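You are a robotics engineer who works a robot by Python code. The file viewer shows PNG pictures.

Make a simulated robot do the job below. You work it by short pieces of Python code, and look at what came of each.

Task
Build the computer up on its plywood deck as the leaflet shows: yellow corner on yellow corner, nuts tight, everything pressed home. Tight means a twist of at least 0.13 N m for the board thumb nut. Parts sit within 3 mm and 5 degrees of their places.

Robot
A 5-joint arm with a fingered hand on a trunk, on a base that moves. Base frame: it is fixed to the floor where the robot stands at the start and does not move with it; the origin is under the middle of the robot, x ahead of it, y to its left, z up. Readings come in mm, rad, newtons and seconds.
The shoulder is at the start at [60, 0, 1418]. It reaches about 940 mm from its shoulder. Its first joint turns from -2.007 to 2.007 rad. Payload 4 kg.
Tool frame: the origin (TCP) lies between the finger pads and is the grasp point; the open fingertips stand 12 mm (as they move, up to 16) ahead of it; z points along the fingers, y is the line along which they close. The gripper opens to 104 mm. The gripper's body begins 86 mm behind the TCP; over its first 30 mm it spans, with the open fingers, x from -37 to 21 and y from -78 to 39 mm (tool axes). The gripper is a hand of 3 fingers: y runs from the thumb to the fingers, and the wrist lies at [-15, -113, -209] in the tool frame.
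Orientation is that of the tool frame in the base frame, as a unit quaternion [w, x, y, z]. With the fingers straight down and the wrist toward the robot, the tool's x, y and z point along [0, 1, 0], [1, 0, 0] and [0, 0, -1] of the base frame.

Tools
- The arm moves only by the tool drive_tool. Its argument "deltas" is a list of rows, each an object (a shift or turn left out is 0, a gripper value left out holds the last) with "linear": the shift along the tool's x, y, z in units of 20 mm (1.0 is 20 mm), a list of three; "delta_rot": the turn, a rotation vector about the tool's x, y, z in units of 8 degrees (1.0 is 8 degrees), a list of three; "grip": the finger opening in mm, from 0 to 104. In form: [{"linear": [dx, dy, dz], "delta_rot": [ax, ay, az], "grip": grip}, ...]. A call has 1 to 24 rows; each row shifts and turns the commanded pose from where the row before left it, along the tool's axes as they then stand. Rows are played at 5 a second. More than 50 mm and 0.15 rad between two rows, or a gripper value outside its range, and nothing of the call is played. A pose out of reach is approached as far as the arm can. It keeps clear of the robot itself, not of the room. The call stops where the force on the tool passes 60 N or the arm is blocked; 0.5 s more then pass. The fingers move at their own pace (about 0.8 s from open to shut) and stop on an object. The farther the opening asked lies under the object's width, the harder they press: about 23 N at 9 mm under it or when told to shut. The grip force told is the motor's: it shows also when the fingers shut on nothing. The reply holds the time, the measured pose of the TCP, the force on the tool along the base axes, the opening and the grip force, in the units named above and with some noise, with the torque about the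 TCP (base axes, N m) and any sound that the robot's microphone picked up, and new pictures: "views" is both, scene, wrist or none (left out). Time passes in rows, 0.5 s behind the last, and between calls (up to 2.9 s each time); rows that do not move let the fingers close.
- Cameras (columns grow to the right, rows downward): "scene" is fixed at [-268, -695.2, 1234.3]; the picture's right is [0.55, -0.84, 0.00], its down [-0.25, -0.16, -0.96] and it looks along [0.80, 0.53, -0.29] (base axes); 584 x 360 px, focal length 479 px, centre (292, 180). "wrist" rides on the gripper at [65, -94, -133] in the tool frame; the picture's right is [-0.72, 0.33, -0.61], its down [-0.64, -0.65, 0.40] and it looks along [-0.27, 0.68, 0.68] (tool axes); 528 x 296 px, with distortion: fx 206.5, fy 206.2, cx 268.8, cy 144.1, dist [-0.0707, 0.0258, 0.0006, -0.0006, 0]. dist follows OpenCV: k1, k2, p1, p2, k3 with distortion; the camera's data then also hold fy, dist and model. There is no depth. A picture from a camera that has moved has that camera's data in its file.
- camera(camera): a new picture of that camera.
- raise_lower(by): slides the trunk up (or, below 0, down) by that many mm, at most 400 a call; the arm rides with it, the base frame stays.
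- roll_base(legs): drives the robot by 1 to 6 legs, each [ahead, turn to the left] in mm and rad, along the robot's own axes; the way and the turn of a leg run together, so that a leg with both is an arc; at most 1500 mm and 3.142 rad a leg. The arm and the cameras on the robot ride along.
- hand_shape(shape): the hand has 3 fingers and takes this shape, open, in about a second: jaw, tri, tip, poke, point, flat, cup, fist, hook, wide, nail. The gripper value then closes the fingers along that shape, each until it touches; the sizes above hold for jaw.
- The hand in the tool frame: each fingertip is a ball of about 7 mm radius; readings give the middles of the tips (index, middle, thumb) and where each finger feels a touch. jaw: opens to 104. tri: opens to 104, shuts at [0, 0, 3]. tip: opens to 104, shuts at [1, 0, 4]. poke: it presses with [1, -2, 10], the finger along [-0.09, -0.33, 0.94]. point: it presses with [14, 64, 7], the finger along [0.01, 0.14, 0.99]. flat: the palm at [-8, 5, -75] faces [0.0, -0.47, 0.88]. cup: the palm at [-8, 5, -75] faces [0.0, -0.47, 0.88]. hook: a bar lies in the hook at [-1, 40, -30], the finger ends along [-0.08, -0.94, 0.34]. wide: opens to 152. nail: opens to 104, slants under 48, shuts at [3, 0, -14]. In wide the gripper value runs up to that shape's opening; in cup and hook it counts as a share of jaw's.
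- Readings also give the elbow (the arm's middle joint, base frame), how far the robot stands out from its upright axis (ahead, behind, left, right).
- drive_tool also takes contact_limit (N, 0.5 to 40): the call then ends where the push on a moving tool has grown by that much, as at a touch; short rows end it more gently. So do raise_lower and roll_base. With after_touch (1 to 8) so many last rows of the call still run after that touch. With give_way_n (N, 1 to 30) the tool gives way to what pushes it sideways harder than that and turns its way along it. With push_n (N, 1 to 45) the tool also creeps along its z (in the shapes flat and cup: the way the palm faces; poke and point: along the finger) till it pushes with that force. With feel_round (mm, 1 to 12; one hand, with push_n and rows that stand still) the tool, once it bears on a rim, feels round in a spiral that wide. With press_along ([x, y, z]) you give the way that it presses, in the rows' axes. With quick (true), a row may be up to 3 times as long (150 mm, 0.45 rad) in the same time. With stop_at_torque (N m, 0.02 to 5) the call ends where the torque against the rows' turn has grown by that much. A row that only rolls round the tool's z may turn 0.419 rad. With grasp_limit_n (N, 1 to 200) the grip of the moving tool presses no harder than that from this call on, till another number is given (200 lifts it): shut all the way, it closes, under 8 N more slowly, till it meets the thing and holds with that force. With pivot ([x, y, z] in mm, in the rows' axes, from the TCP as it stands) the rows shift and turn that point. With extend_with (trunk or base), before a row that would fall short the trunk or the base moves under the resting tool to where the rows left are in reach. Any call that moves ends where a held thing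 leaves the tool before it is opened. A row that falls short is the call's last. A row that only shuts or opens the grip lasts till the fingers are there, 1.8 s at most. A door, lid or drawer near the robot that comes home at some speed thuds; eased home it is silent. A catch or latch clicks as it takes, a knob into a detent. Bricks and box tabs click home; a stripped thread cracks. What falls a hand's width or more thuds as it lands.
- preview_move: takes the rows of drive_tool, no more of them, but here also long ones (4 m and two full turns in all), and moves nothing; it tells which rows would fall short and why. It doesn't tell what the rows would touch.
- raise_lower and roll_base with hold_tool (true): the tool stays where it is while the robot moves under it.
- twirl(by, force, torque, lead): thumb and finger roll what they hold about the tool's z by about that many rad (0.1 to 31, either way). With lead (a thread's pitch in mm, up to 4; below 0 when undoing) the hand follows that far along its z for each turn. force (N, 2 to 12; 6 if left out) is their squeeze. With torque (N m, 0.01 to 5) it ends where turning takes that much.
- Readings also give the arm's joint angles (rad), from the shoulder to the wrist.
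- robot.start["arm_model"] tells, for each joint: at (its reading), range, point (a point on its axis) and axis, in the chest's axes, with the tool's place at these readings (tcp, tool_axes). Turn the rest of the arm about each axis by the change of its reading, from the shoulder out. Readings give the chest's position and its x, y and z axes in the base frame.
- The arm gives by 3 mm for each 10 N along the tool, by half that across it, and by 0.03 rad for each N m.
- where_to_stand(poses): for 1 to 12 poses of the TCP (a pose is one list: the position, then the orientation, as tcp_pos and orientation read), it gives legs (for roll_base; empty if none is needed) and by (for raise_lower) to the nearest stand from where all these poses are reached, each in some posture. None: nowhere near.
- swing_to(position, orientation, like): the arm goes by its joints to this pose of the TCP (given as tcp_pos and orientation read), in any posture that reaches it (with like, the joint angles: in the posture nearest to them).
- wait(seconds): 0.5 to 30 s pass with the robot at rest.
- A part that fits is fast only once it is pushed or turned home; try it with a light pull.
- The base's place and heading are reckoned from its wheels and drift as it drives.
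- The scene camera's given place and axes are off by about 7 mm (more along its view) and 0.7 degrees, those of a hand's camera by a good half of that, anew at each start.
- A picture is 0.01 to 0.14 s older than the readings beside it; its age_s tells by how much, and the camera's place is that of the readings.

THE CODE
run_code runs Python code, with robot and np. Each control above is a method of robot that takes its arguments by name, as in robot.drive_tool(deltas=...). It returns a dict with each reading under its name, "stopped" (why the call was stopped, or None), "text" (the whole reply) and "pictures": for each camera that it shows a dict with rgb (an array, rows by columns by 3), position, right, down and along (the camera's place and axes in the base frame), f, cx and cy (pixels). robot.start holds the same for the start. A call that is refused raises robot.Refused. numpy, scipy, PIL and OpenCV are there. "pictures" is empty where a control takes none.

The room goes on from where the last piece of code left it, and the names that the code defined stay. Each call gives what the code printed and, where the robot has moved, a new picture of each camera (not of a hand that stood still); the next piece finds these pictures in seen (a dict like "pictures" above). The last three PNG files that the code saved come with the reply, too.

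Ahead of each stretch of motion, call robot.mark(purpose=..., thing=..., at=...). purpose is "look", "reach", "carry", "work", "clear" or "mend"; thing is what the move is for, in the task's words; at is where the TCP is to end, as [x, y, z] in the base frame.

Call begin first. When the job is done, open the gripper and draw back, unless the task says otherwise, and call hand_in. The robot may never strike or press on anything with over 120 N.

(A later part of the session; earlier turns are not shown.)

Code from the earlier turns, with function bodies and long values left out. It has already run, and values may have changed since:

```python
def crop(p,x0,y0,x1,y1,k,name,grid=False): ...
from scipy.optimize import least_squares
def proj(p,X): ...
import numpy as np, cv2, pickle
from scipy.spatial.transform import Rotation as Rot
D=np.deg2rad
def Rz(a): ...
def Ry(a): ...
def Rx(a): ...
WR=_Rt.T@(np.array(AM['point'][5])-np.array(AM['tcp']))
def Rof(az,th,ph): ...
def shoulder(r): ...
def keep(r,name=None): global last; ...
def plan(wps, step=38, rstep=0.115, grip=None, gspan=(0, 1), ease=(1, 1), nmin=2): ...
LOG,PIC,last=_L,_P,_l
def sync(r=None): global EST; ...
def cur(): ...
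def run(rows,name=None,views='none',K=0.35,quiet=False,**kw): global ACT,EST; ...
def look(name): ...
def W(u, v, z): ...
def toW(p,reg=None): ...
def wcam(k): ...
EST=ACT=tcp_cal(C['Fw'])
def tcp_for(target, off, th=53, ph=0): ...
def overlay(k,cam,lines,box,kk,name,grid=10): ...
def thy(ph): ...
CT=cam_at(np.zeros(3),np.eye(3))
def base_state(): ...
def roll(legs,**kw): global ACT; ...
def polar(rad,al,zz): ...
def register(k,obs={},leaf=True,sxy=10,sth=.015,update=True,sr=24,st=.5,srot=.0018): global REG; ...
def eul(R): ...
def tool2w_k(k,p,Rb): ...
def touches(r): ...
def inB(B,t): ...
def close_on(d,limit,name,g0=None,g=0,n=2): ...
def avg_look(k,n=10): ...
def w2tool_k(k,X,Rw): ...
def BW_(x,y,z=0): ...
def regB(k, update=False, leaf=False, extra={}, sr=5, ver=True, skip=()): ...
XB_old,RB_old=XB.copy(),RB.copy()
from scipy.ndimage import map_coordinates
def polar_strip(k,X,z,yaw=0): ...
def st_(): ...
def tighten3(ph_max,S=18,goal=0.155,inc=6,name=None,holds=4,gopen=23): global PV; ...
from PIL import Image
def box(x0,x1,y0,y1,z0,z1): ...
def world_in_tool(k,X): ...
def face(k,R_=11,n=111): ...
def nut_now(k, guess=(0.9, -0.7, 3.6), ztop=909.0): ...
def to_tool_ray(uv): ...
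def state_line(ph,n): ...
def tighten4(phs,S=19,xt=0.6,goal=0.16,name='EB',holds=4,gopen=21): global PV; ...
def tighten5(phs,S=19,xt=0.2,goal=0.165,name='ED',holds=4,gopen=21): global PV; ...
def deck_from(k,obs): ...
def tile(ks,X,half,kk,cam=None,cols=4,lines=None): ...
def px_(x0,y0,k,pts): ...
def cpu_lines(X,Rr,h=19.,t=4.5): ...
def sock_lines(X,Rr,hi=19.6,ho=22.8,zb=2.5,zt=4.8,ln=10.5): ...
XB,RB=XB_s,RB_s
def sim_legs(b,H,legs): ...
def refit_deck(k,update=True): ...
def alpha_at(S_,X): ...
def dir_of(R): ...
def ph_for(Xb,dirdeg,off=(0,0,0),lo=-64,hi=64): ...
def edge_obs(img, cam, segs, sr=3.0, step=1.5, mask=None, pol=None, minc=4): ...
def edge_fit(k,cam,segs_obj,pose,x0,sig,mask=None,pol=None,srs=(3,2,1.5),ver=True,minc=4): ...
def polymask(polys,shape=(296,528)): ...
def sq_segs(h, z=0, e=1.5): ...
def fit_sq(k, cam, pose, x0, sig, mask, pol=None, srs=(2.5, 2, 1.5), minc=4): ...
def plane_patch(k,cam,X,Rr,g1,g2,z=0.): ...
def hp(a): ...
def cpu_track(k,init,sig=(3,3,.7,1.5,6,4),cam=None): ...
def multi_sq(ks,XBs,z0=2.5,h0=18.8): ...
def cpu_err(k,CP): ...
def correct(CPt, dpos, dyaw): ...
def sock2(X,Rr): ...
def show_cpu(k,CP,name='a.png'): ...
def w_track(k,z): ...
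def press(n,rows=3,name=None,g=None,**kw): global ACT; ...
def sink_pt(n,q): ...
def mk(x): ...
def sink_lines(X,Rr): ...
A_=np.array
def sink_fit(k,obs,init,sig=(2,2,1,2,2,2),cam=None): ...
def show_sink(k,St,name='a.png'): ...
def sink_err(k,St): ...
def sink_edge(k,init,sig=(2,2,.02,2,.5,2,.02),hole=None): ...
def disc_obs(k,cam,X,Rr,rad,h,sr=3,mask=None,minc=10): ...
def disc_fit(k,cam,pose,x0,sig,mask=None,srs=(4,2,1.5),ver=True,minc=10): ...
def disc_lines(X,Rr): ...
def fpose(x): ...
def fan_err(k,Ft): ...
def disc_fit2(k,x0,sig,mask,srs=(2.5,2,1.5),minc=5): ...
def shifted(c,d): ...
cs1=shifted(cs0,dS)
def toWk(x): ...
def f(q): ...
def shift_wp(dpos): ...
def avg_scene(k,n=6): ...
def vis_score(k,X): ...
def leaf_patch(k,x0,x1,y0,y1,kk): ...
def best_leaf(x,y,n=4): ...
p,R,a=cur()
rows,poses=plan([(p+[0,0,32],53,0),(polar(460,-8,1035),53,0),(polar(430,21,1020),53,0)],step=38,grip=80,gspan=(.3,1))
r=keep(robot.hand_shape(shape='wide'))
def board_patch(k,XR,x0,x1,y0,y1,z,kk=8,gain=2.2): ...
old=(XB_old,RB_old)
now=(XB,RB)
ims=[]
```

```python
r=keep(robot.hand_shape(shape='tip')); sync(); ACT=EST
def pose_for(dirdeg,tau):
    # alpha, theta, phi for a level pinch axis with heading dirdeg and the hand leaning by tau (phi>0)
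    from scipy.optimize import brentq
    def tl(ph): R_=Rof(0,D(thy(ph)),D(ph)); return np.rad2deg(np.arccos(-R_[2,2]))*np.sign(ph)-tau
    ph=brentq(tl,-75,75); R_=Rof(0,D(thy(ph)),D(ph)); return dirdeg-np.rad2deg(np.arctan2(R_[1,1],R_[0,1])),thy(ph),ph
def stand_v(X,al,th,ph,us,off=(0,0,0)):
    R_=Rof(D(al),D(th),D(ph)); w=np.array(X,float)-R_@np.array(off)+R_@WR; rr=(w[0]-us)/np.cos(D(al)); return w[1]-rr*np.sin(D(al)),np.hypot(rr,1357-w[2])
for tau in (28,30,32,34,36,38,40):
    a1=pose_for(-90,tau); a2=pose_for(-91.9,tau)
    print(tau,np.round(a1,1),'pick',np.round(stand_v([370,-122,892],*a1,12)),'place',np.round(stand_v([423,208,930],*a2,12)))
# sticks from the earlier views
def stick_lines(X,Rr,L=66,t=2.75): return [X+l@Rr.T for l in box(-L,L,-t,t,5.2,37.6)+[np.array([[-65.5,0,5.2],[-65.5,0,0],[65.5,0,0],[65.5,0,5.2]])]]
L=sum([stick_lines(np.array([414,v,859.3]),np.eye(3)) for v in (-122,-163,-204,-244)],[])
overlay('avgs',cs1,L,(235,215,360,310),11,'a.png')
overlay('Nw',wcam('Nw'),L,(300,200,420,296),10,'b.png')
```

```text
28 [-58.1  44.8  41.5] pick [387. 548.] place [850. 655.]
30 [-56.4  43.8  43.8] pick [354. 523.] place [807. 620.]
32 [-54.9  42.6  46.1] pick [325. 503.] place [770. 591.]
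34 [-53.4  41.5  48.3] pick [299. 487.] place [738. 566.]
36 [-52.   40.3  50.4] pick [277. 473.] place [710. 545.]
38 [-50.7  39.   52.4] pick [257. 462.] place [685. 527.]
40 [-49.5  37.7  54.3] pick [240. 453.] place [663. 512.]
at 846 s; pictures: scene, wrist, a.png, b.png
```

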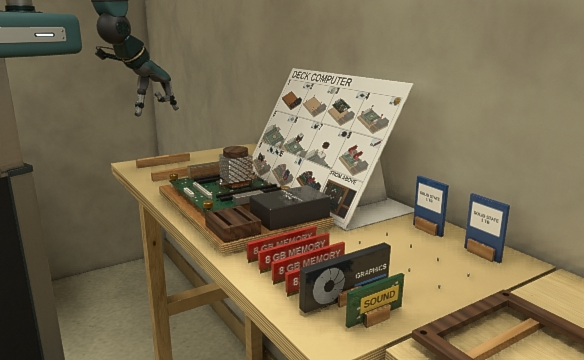

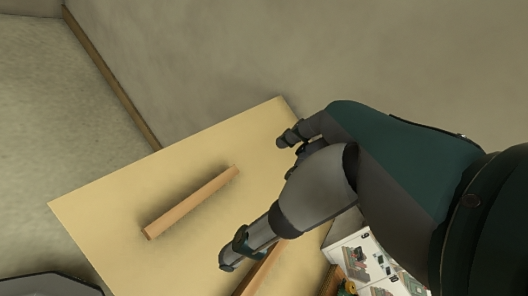

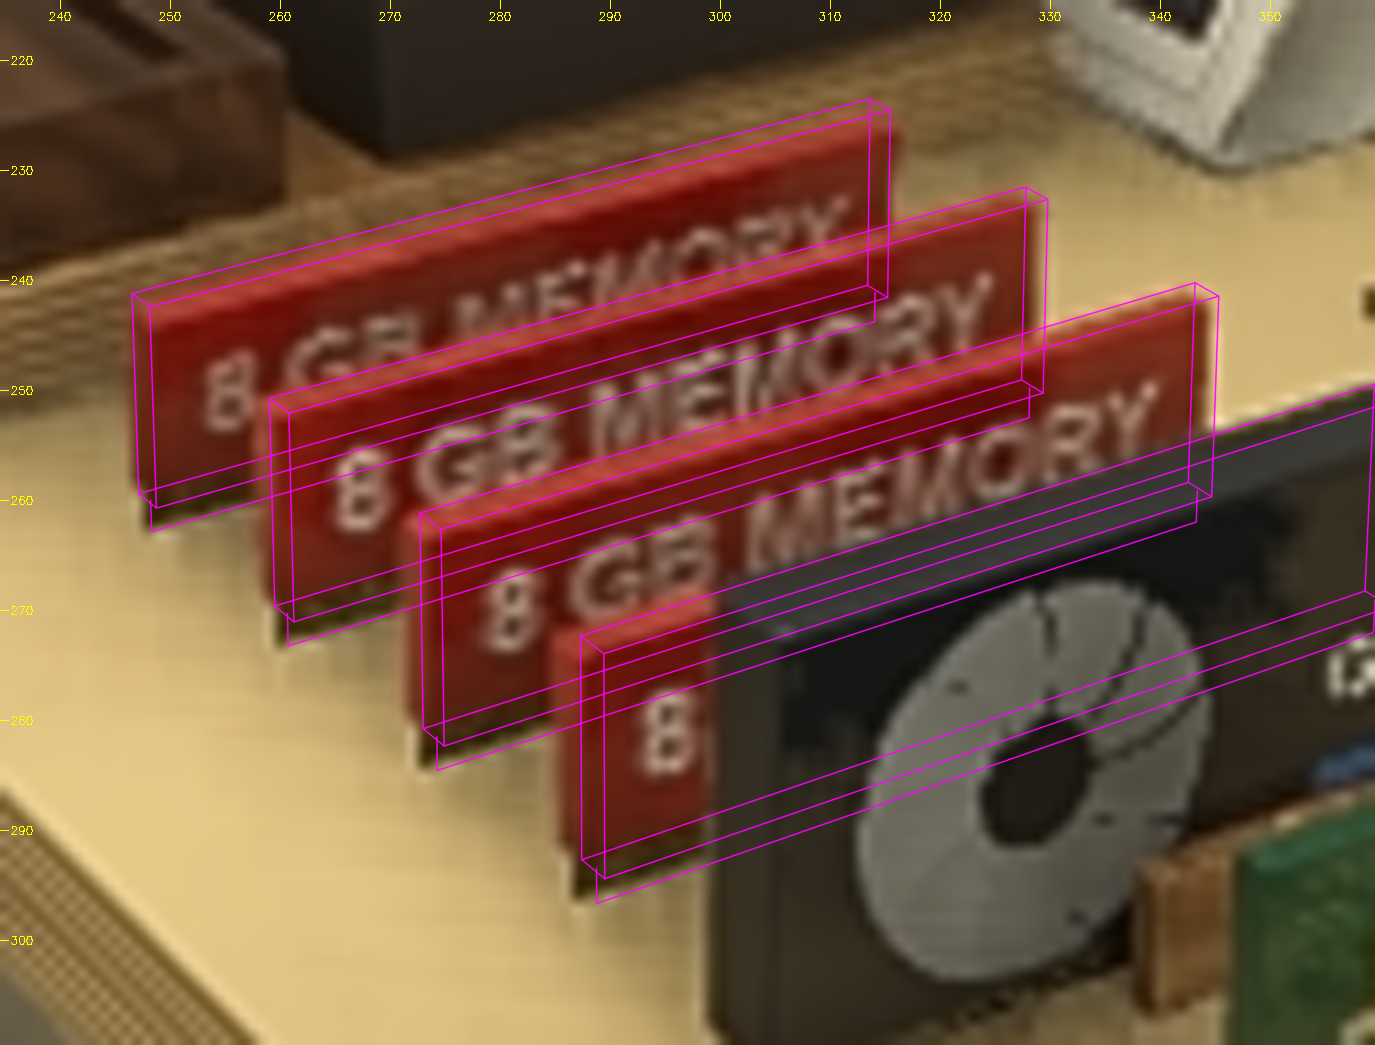

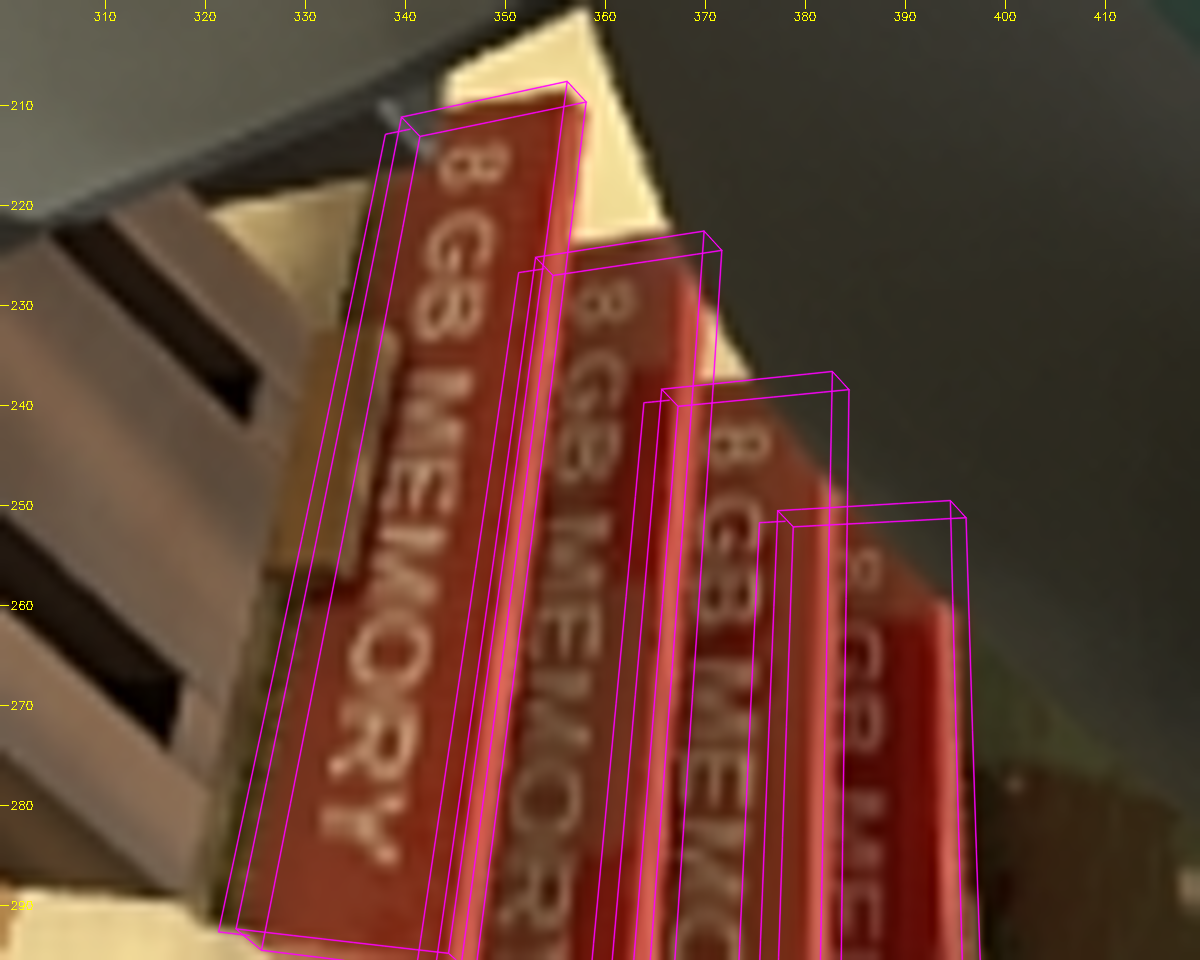

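```python
b0,H0=base_state(); print(b0,np.rad2deg(H0))
roll([[38,0],[0,D(-90)-H0]])
OFFM=np.array([0,-0.6,3.6])
Xg=W(372,-122,891.3); ph=ph_for(Xg,-90,OFFM); print(ph); tg=tcp_for(Xg,OFFM,thy(ph),ph); p,R,a=cur()
rows,poses=plan([(W(385,130,1015),thy(25),25),(tg+[0,0,75]+.05*np.r_[(p-tg)[:2],0],thy(ph),ph),(tg+[0,0,30],thy(ph),ph)],grip=21,gspan=(.1,.7))
print(robot.preview_move(deltas=rows)['text']); print(np.round([toW(q[0]) for q in poses]))
run(rows+[dict()],'FT',grasp_limit_n=8); avg_look('FTw')
try: register('FTw')
except Exception as e: print('no leaflet')
overlay('FTw',wcam('FTw'),stick_lines(np.array([414,-122,859.3]),np.eye(3)),(130,90,310,250),6,'a.png')
```

```text
[ -4.716 421.073] -68.45805314305443
t 849.8 az,th,ph [-2.5 53.2  0.6] F [-0.3 -0.5  0. ] M [ 0.024  0.021 -0.01 ] gap 94.3 gf 0.0 
   | stops so far: 3
   base [  9.4 385.6] H -89.98 shoulder [   9.2  325.6 1358.9] tcp [ 439.5  321.6 1014.9] [286.0, 286.0, 498.0, 326.0]
46.278488500234715
every row is in reach
fingertips at the last pose, as now bent (base frame): [[285.0, -306.0, 924.0], [277.0, -235.0, 960.0], [330.0, -197.0, 924.0]]
[[ 435.  311. 1015.]
 [ 427.  289. 1015.]
 [ 419.  266. 1015.]
 [ 412.  243. 1015.]
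 [ 405.  219. 1015.]
 [ 398.  195. 1015.]
 [ 393.  171. 1015.]
 [ 387.  145. 1015.]
 [ 383.  117. 1015.]
 [ 380.   89. 1014.]
 [ 379.   59. 1011.]
 [ 378.   27. 1007.]
 [ 377.   -8. 1001.]
 [ 376.  -43.  993.]
 [ 375.  -78.  981.]
 [ 373. -108.  961.]
 [ 371. -118.  936.]
 [ 370. -123.  924.]]
t 854.1 az,th,ph [-54.6  42.8  46.3] F [-0.4  0.1  0.5] M [-0.005 -0.013  0.03 ] gap 20.2 gf 0.0 
   | stops so far: 3
   rows 19 est [ 370.1 -122.   924.4] meas-cmd [0.1 1.8 0.2] [0.14 0.07 0.03] tips [[0.8, 18.3, 3.2], [-9.2, -4.0, -47.5], [0.2, -19.2, 3.2]]
no leaflet
at 854 s; pictures: scene, wrist, a.png
```

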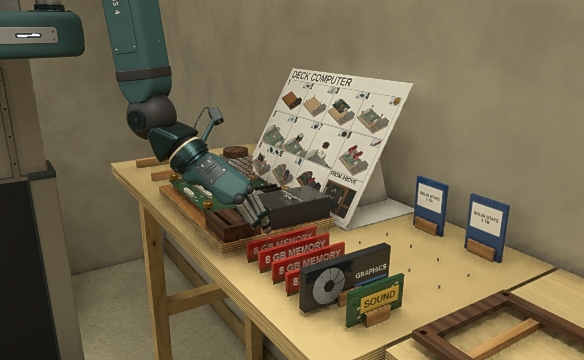

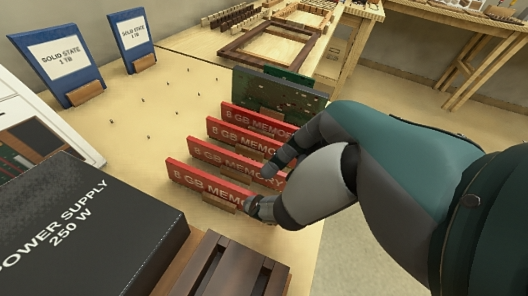

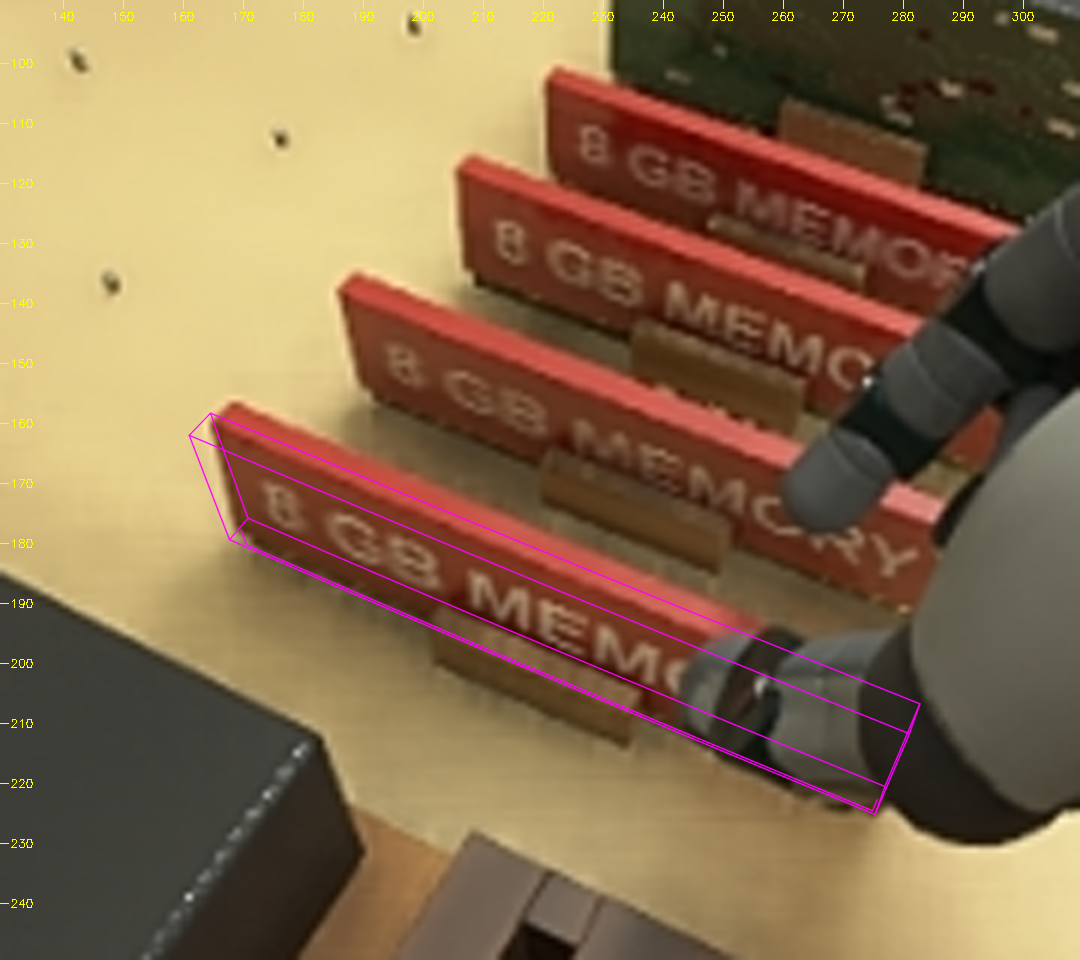

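```python
VW={'FTw':(px_(130,90,6,[(234,400),(212,418),(238,531),(360,271),(338,289),(360,392),(373,402),(474,154),(456,168),(464,270),(476,284),(560,66),(544,78),(551,180)]),
  [(0,'+-T'),(0,'++T'),(0,'++B'),(1,'+-T'),(1,'++T'),(1,'++B'),(1,'+0P'),(2,'+-T'),(2,'++T'),(2,'++B'),(2,'+0P'),(3,'+-T'),(3,'++T'),(3,'++B')]),
 'avgs':(px_(235,215,11,[(133,303),(150,322),(143,498),(147,530),(902,128),(884,112),(256,400),(275,418),(272,612),(278,646),(1038,205),(1020,190),(402,514),(421,534),(416,728),(422,768),(1208,303),(1190,288),(553,632),(573,652),(570,862),(578,898)]),
  [(0,'-+T'),(0,'--T'),(0,'--B'),(0,'-0P'),(0,'+-T'),(0,'++T'),(1,'-+T'),(1,'--T'),(1,'--B'),(1,'-0P'),(1,'+-T'),(1,'++T'),(2,'-+T'),(2,'--T'),(2,'--B'),(2,'-0P'),(2,'+-T'),(2,'++T'),(3,'-+T'),(3,'--T'),(3,'--B'),(3,'-0P')]),
 'Nw':(px_(300,200,10,[(568,90),(587,110),(673,232),(222,928)]),[(0,'++T'),(0,'+-T'),(1,'++T'),(0,'-+B')])}
def stick_pt(n,q):
    L,t,zb,H_=q; sx={'+':1,'-':-1}[n[0]]; sy={'+':1,'-':-1,'0':0}[n[1]]
    return np.array([sx*(L-(.5 if n[2]=='P' else 0)),sy*t,{'T':H_,'B':zb,'P':0}[n[2]]])
def spose(x,i): q=x[4+4*i:8+4*i]; return np.r_[q[:2],859.3],Rz(D(q[2]))@Rx(D(q[3]))
def f(x):
    o=[]
    for j,(k,(U_,N_)) in enumerate(VW.items()):
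        cam=cs1 if k=='avgs' else wcam(k); d=x[20+3*j:23+3*j]
        P=np.array([spose(x,i)[0]+spose(x,i)[1]@stick_pt(n,x[:4]) for i,n in N_])+d
        o+=[(proj(cam,P)-np.array(U_)).ravel()/(.4 if k!='Nw' else .7),d/([1,1,.5] if k!='avgs' else [2,2,2])]
    o.append(x[6:20:4]/1.5)
    return np.concatenate(o)
x0=np.r_[66,2.75,5.2,37.6,np.array([[414,v,0,0] for v in (-122,-163,-204,-244)]).ravel(),np.zeros(9)]
s=least_squares(f,x0,loss='soft_l1'); x=s.x; print(x[:4].round(2)); print(x[4:20].reshape(4,4).round(1)); print(x[20:].round(1),np.median(abs(s.fun)))
STK=[spose(x,i) for i in range(4)]; MQ=x[:4].copy(); dFT=x[20:23]
def stick_lines(X,Rr):
    L,t,zb,H_=MQ; return [X+l@Rr.T for l in box(-L,L,-t,t,zb,H_)+[np.array([[-L+.5,0,zb],[-L+.5,0,0],[L-.5,0,0],[L-.5,0,zb]])]]
overlay('FTw',wcam('FTw'),sum([stick_lines(X+dFT,Rr) for X,Rr in STK],[]),(150,90,300,230),8,'a.png')
```

```text
[66.26  2.79  6.69 37.2 ]
[[ 412.8 -120.4   -0.9    6. ]
 [ 412.3 -161.    -0.3    0.6]
 [ 412.  -201.5   -0.9    1.2]
 [ 411.5 -240.7   -0.7   -0. ]]
[-0.2 -1.3  0.2  0.9 -0.2 -0.6 -0.   1.6 -0.3] 0.3374677481836841
at 854 s; pictures: a.png
```

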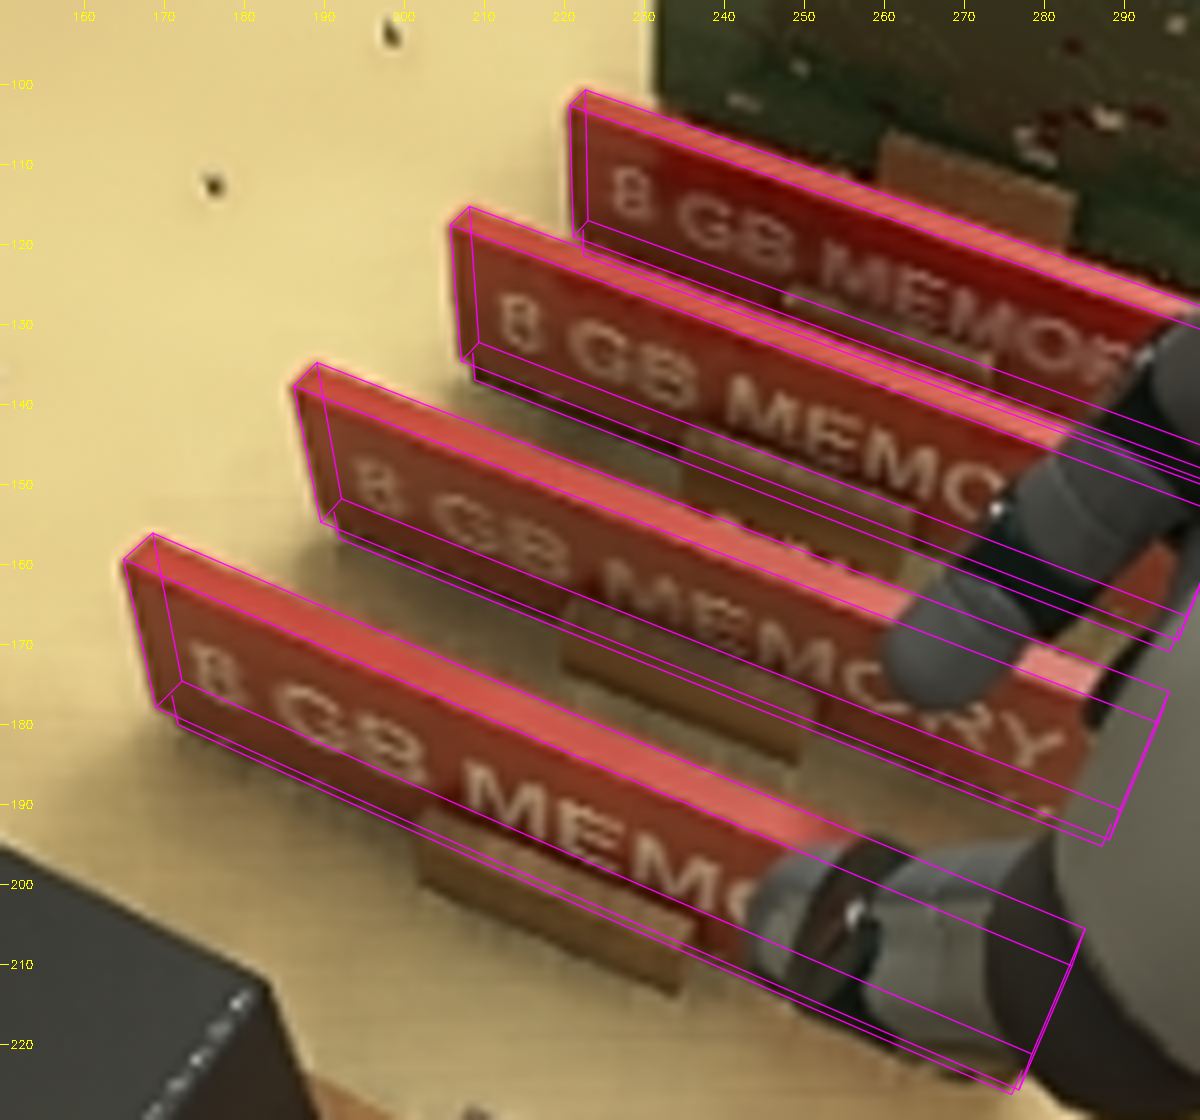

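```python
XG=np.array([-42,0,31.5])
Xs_=STK[0][0]+dFT+Rz(D(-.8))@XG
p,R,a=cur(); Xg=p+R@world_in_tool('FTw',Xs_); Xg[2]=Xs_[2]-dFT[2]; ph=ph_for(Xg,-90.8,OFFM); print(ph,toW(Xg))
rows,_=plan([(tcp_for(Xg,OFFM,thy(ph),ph),thy(ph),ph)],step=12); run(rows,'FU'); avg_look('FUw')
RED=(1,-.75,-.25)
def stick_segs(xa=-66,xb=66):
    L,t,zb,H_=MQ
    return [(A_([xa,-t,H_]),A_([min(xb,L-2),-t,H_])),(A_([xa,t,H_]),A_([min(xb,L-2),t,H_])),(A_([xa,t,zb]),A_([min(xb,L-2),t,zb])),(A_([L,t,zb+2]),A_([L,t,H_-2])),(A_([L,t-.6,H_]),A_([L,-t+.6,H_]))]
def stick_fit(k,init,sig,cam=None,mask=None,srs=(3,2,1.5),xa=-40,ver=True,extra=None,xlow=None):
    cam=cam or CT; img=PIC[k].get('f32',PIC[k]['rgb']).astype(float); segs=stick_segs(xa)
    if xlow is not None: segs[2]=(A_([xlow[0],MQ[1],MQ[2]]),A_([xlow[1],MQ[1],MQ[2]]))
    red=(img[:,:,0]-img[:,:,1])[:,:,None]; lum=img[:,:,:1]*.6+img[:,:,1:2]*.4; x=np.zeros(6); sig=np.array(sig,float)
    def pose(x): Rr=init[1]@Rot.from_rotvec(np.deg2rad(x[3:6])).as_matrix(); return init[0]+init[1]@(XG+x[:3])-Rr@XG,Rr
    for sr in srs:
        X,Rr=pose(x); S_=[(X+Rr@a,X+Rr@b) for a,b in segs]; ob=[]
        for i,sg in enumerate(S_):
            a_,b_=proj(cam,sg[0]),proj(cam,sg[1]); tn=(b_-a_)/np.linalg.norm(b_-a_); nr=np.array([-tn[1],tn[0]])
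            inner=(segs[i][0]+segs[i][1])/2+[(0,2,0),(0,-2,0),(0,0,3),(-3,0,0),(-3,0,0)][i]; sgn=np.sign((proj(cam,X+Rr@inner)-proj(cam,(sg[0]+sg[1])/2))@nr)
            o=edge_obs(lum if i==1 else red,cam,[sg],sr if i>1 else min(sr,2.2),mask=mask,pol=[(sgn,)],minc=5); ob+=[(i,)+q[1:] for q in o]
        Pm=np.array([segs[i][0]+(segs[i][1]-segs[i][0])*t for i,t,*_ in ob]); U_=np.array([o[2] for o in ob]); N_=np.array([o[3] for o in ob]); idx=np.array([o[0] for o in ob])
        def f(x):
            X,Rr=pose(x); o=[((proj(cam,X+Pm@Rr.T)-U_)*N_).sum(1)/.5,x/sig]
            if extra: o.append(extra(X,Rr))
            return np.concatenate(o)
        s=least_squares(f,x,loss='soft_l1'); x=s.x
    e=s.fun[:len(ob)]*.5
    if ver: print(k,'stick',x.round(2),[(int(i),int((idx==i).sum()),float(np.median(e[idx==i]).round(2)),float(np.std(e[idx==i]).round(2))) for i in np.unique(idx)])
    return pose(x)
mT=polymask([[(241,205),(246,195),(258,192),(272,192),(281,180),(300,150),(330,150),(330,260),(241,240)],[(258,168),(272,150),(290,140),(290,160),(270,181),(262,181)]])
S_i=w2tool_k('FUw',STK[0][0]+dFT,STK[0][1])
Mt=stick_fit('FUw',S_i,[3,3,.1,2,.1,1.5],mask=mT,xlow=(23,64)); print('bottom centre of grip',(Mt[0]+Mt[1]@[-42,0,0]+np.array(w2tool_k('FUw',np.zeros(3),np.eye(3))[1])@[0,0,31.5]).round(2))
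overlay('FUw',CT,stick_lines(*Mt),(150,120,300,230),8,'a.png')
```

```text
47.36530190650727 [ 370.621 -121.074  890.8  ]
t 855.6 az,th,ph [-54.8  41.8  47.2] F [ 0.1  0.3 -0.3] M [-0.039  0.016 -0.03 ] gap 20.3 gf 0.0 
   | stops so far: 3
   rows 5 est [ 368.6 -122.   894.1] meas-cmd [-0.1 -1.   0.7] [-0.26 -0.    0.06] tips [[0.8, 18.3, 3.2], [-9.2, -4.0, -47.5], [0.2, -19.2, 3.2]]
FUw stick [ 0.02  1.01  0.02 -1.46 -0.02  0.44] [(0, 71, -0.16, 0.07), (1, 73, 0.14, 0.1), (2, 23, 0.04, 0.05), (3, 13, 0.09, 0.14), (4, 2, -0.15, 0.04)]
bottom centre of grip [ 0.05 -1.25  3.62]
at 856 s; pictures: scene, wrist, a.png
```

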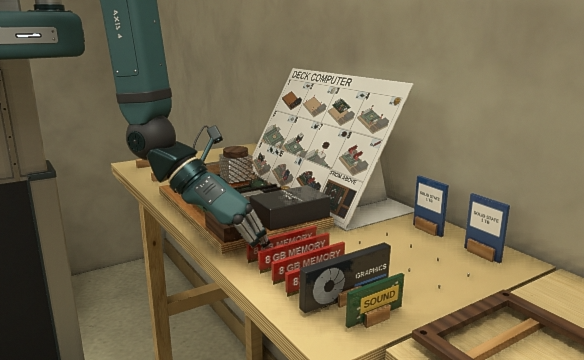

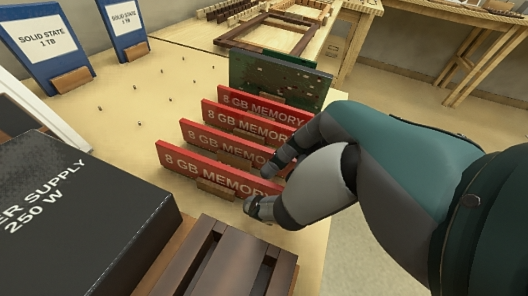

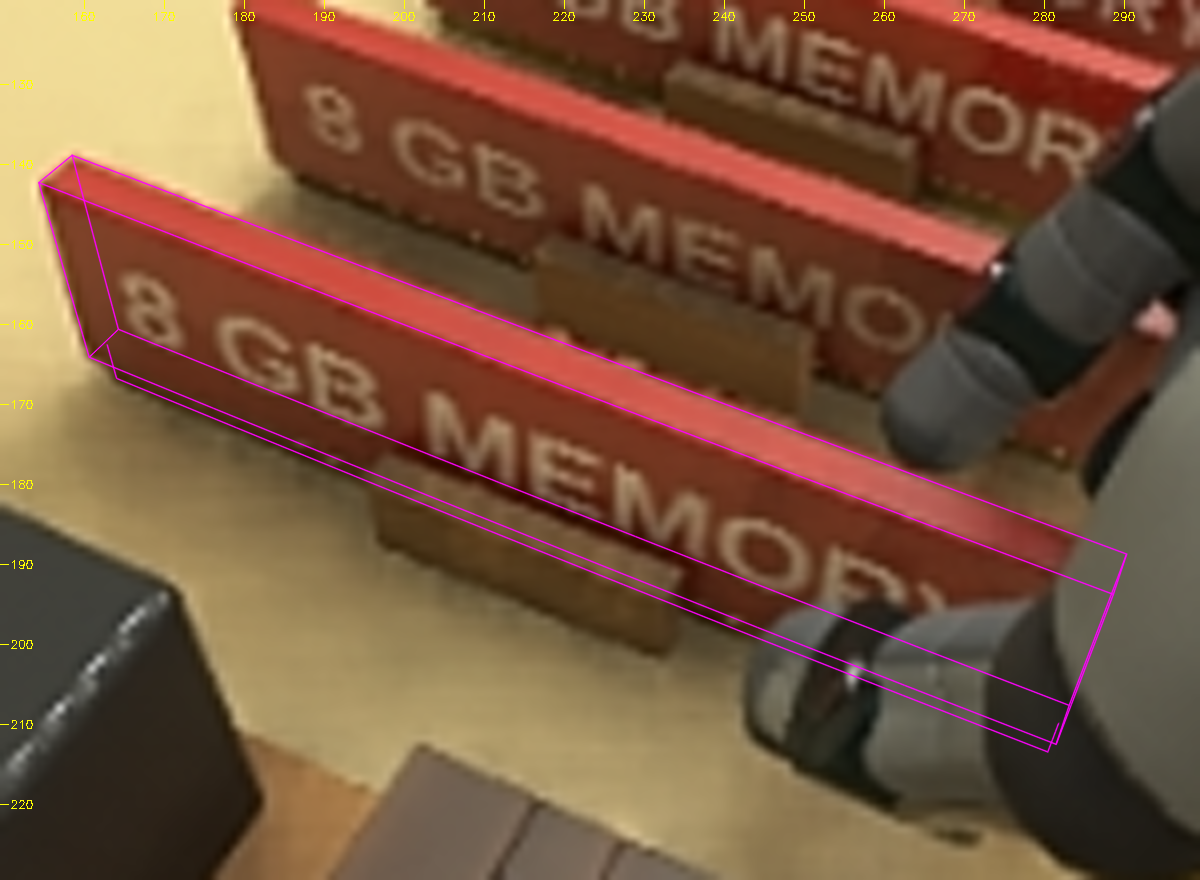

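```python
r=close_on([0,-0.5,0],8,'FV',n=1); print(touches(last)); avg_look('FVw')
mC=polymask([[(246,198),(251,187),(262,182),(268,181),(259,178),(258,172),(272,155),(290,140),(330,150),(330,260),(246,230)]])
def ymid():
    t=last['fingertips']; return (t[0][1]+t[2][1])/2
def grip_con(y0=None,sy=.7): 
    y0=ymid() if y0 is None else y0
    return lambda X,Rr:np.array([((X+Rr@XG)[1]-y0)/sy])
Mt2=stick_fit('FVw',Mt,[1,4,.1,6,.3,3],mask=mC,xlow=(23,64),xa=-30,srs=(5,3,2,1.5))
print('grip pt',(Mt2[0]+Mt2[1]@XG).round(2),'world ang',eul(tool2w_k('FVw',*Mt2)[1]))
overlay('FVw',CT,stick_lines(*Mt2),(150,120,300,230),8,'a.png')
```

```text
t 857.5 az,th,ph [-54.8  41.8  47.2] F [ 0.2 -0.8  0.3] M [ 0.012 -0.028  0.   ] gap 1.5 gf 8.3 
   | mean force: [-0.18, -0.46, -0.03]
   | touch: [[0.8, 3.4, 3.8], -, [0.3, -2.4, 2.7]]
   | stops so far: 3
   rows 3 est [ 368.3 -121.4  894. ] meas-cmd [-0.9  0.3 -0.1] [-0.11  0.07  0.05] tips [[2.8, 7.8, 3.8], [-9.3, -3.8, -52.7], [0.3, -8.3, 3.1]]
[[0.8, 3.4, 3.8], None, [0.3, -2.4, 2.7]]
FVw stick [-0.03  1.09  0.02 -6.34 -0.15  0.33] [(0, 65, -0.18, 0.08), (1, 66, 0.14, 0.08), (2, 23, 0.03, 0.12), (3, 8, 0.01, 0.14), (4, 2, -0.0, 0.05)]
grip pt [0.01 0.18 3.59] world ang [-1.78 -0.21 -0.14]
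at 857 s; pictures: scene, wrist, a.png
```

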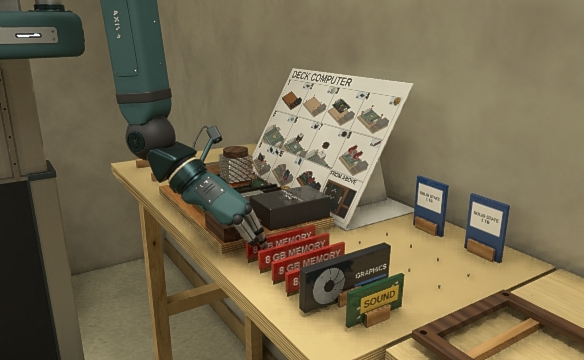

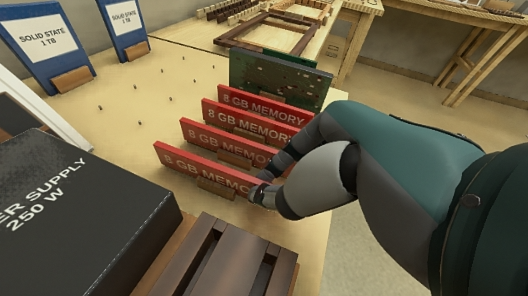

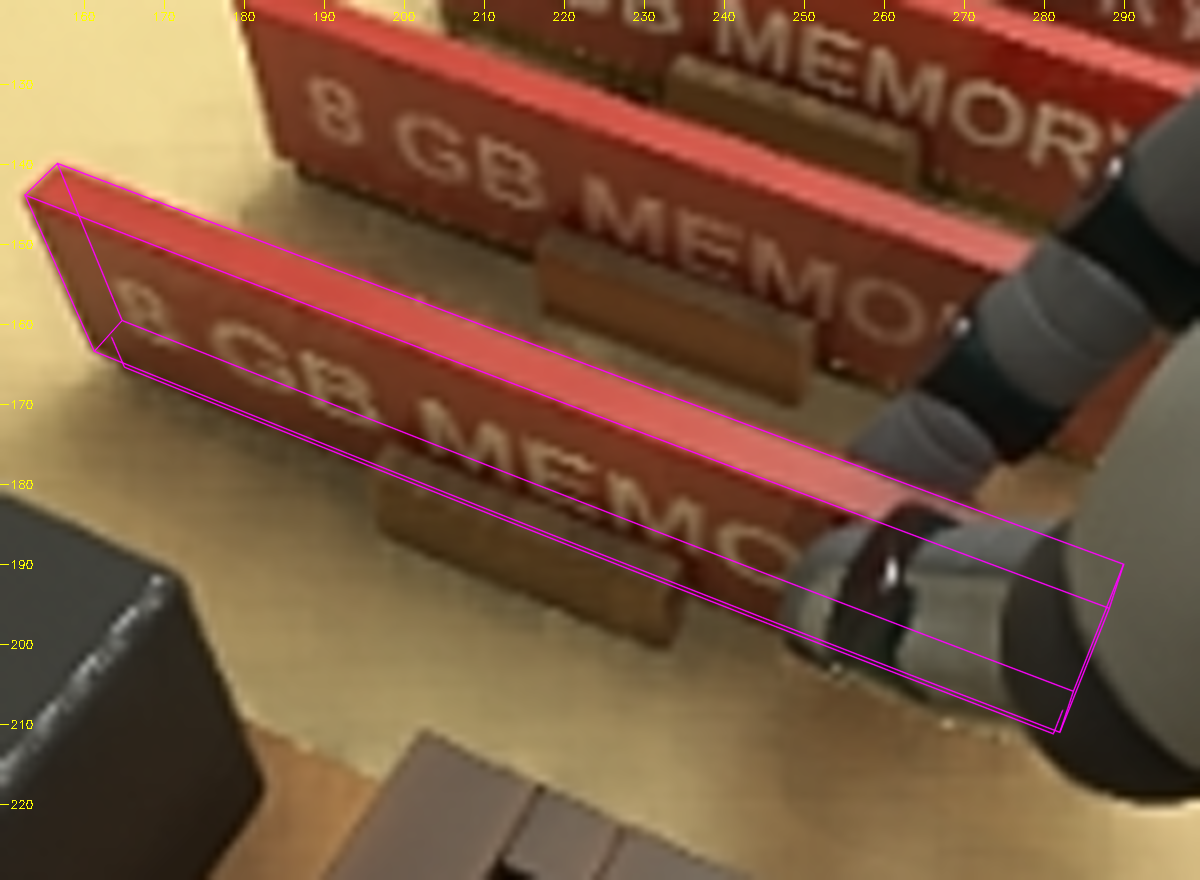

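```python
robot.mark(purpose='carry',thing='memory stick',at=[float(q) for q in W(*BW_(-20,53,45))])
p,R,a=cur(); th_,ph_=np.rad2deg(a[1:]); ACT=EST
rows,_=plan([(p+[0,0,16],th_,ph_),(p+[0,0,60],th_,ph_)],step=14); run(rows,'FW'); avg_look('FWw'); avg_scene('FWs',10); print(touches(last))
def stick_search(k,init,rng_yaw=12,rng_pitch=14,rng_roll=0):
    img=PIC[k].get('f32',PIC[k]['rgb']).astype(float); red=img[:,:,0]-1.35*img[:,:,1]; best=None
    L,t,zb,H_=MQ; xs=np.linspace(-25,L-3,25)
    top=np.c_[xs,0*xs,0*xs+H_]; side=np.c_[xs,0*xs+t,0*xs+zb+4]; out1=np.c_[xs,0*xs-t-2.5,0*xs+H_]; out2=np.c_[xs,0*xs+t+2.5,0*xs+zb]; end=np.c_[np.full(6,L+3),np.full(6,t),np.linspace(zb,H_,6)]; ein=end-[6,0,0]
    for yw in np.arange(-rng_yaw,rng_yaw+.1,1):
        for pt in np.arange(-rng_pitch,rng_pitch+.1,2):
            Rr=init[1]@Rz(D(yw))@Ry(D(pt)); X=init[0]+init[1]@XG-Rr@XG
            g=lambda P:map_coordinates(np.clip(red,0,35),proj(CT,X+P@Rr.T).T[::-1],order=1).mean()
            sc=g(top)+g(side)-g(out1)-g(out2)+g(ein)-g(end)
            if best is None or sc>best[0]: best=(sc,yw,pt,X,Rr)
    print('search',np.round(best[:3],1)); return best[3],best[4]
M0=Mt2
Mi=stick_search('FWw',Mt2); Mt3=stick_fit('FWw',Mi,[.7,1.5,.3,6,5,3],mask=mC,xa=-30,extra=grip_con())
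print('grip pt',(Mt3[0]+Mt3[1]@XG).round(2),'world ang',eul(tool2w_k('FWw',*Mt3)[1]))
overlay('FWw',CT,stick_lines(*Mt3),(140,110,300,230),7,'a.png')
overlay('FWs',cs1,[],(235,185,335,250),13,'b.png')
```

```text
t 859.2 az,th,ph [-54.8  41.9  47.2] F [ 0.2 -0.  -0.3] M [-0.022  0.001 -0.02 ] gap 1.5 gf 7.5 
   | touch: [[1.1, 4.3, 4.2], -, [-0.1, -3.5, 3.2]]
   | stops so far: 3
   rows 6 est [ 368.4 -121.7  953.8] meas-cmd [ 0.1 -0.9 -0.6] [-0.15  0.11  0.04] tips [[2.8, 7.8, 3.8], [-9.1, -1.5, -58.4], [0.3, -8.3, 3.1]]
[[1.1, 4.3, 4.2], None, [-0.1, -3.5, 3.2]]
search [62.5  6.   4. ]
FWw stick [-0.36  0.2  -0.02  0.08 -0.04  0.18] [(0, 48, -0.08, 0.19), (1, 67, 0.01, 0.11), (2, 58, -0.0, 0.13), (3, 11, 0.07, 0.18), (4, 2, -0.16, 0.04)]
grip pt [-0.31  0.02  3.38] world ang [-1.94  3.88  5.98]
at 859 s; pictures: scene, wrist, a.png, b.png
```

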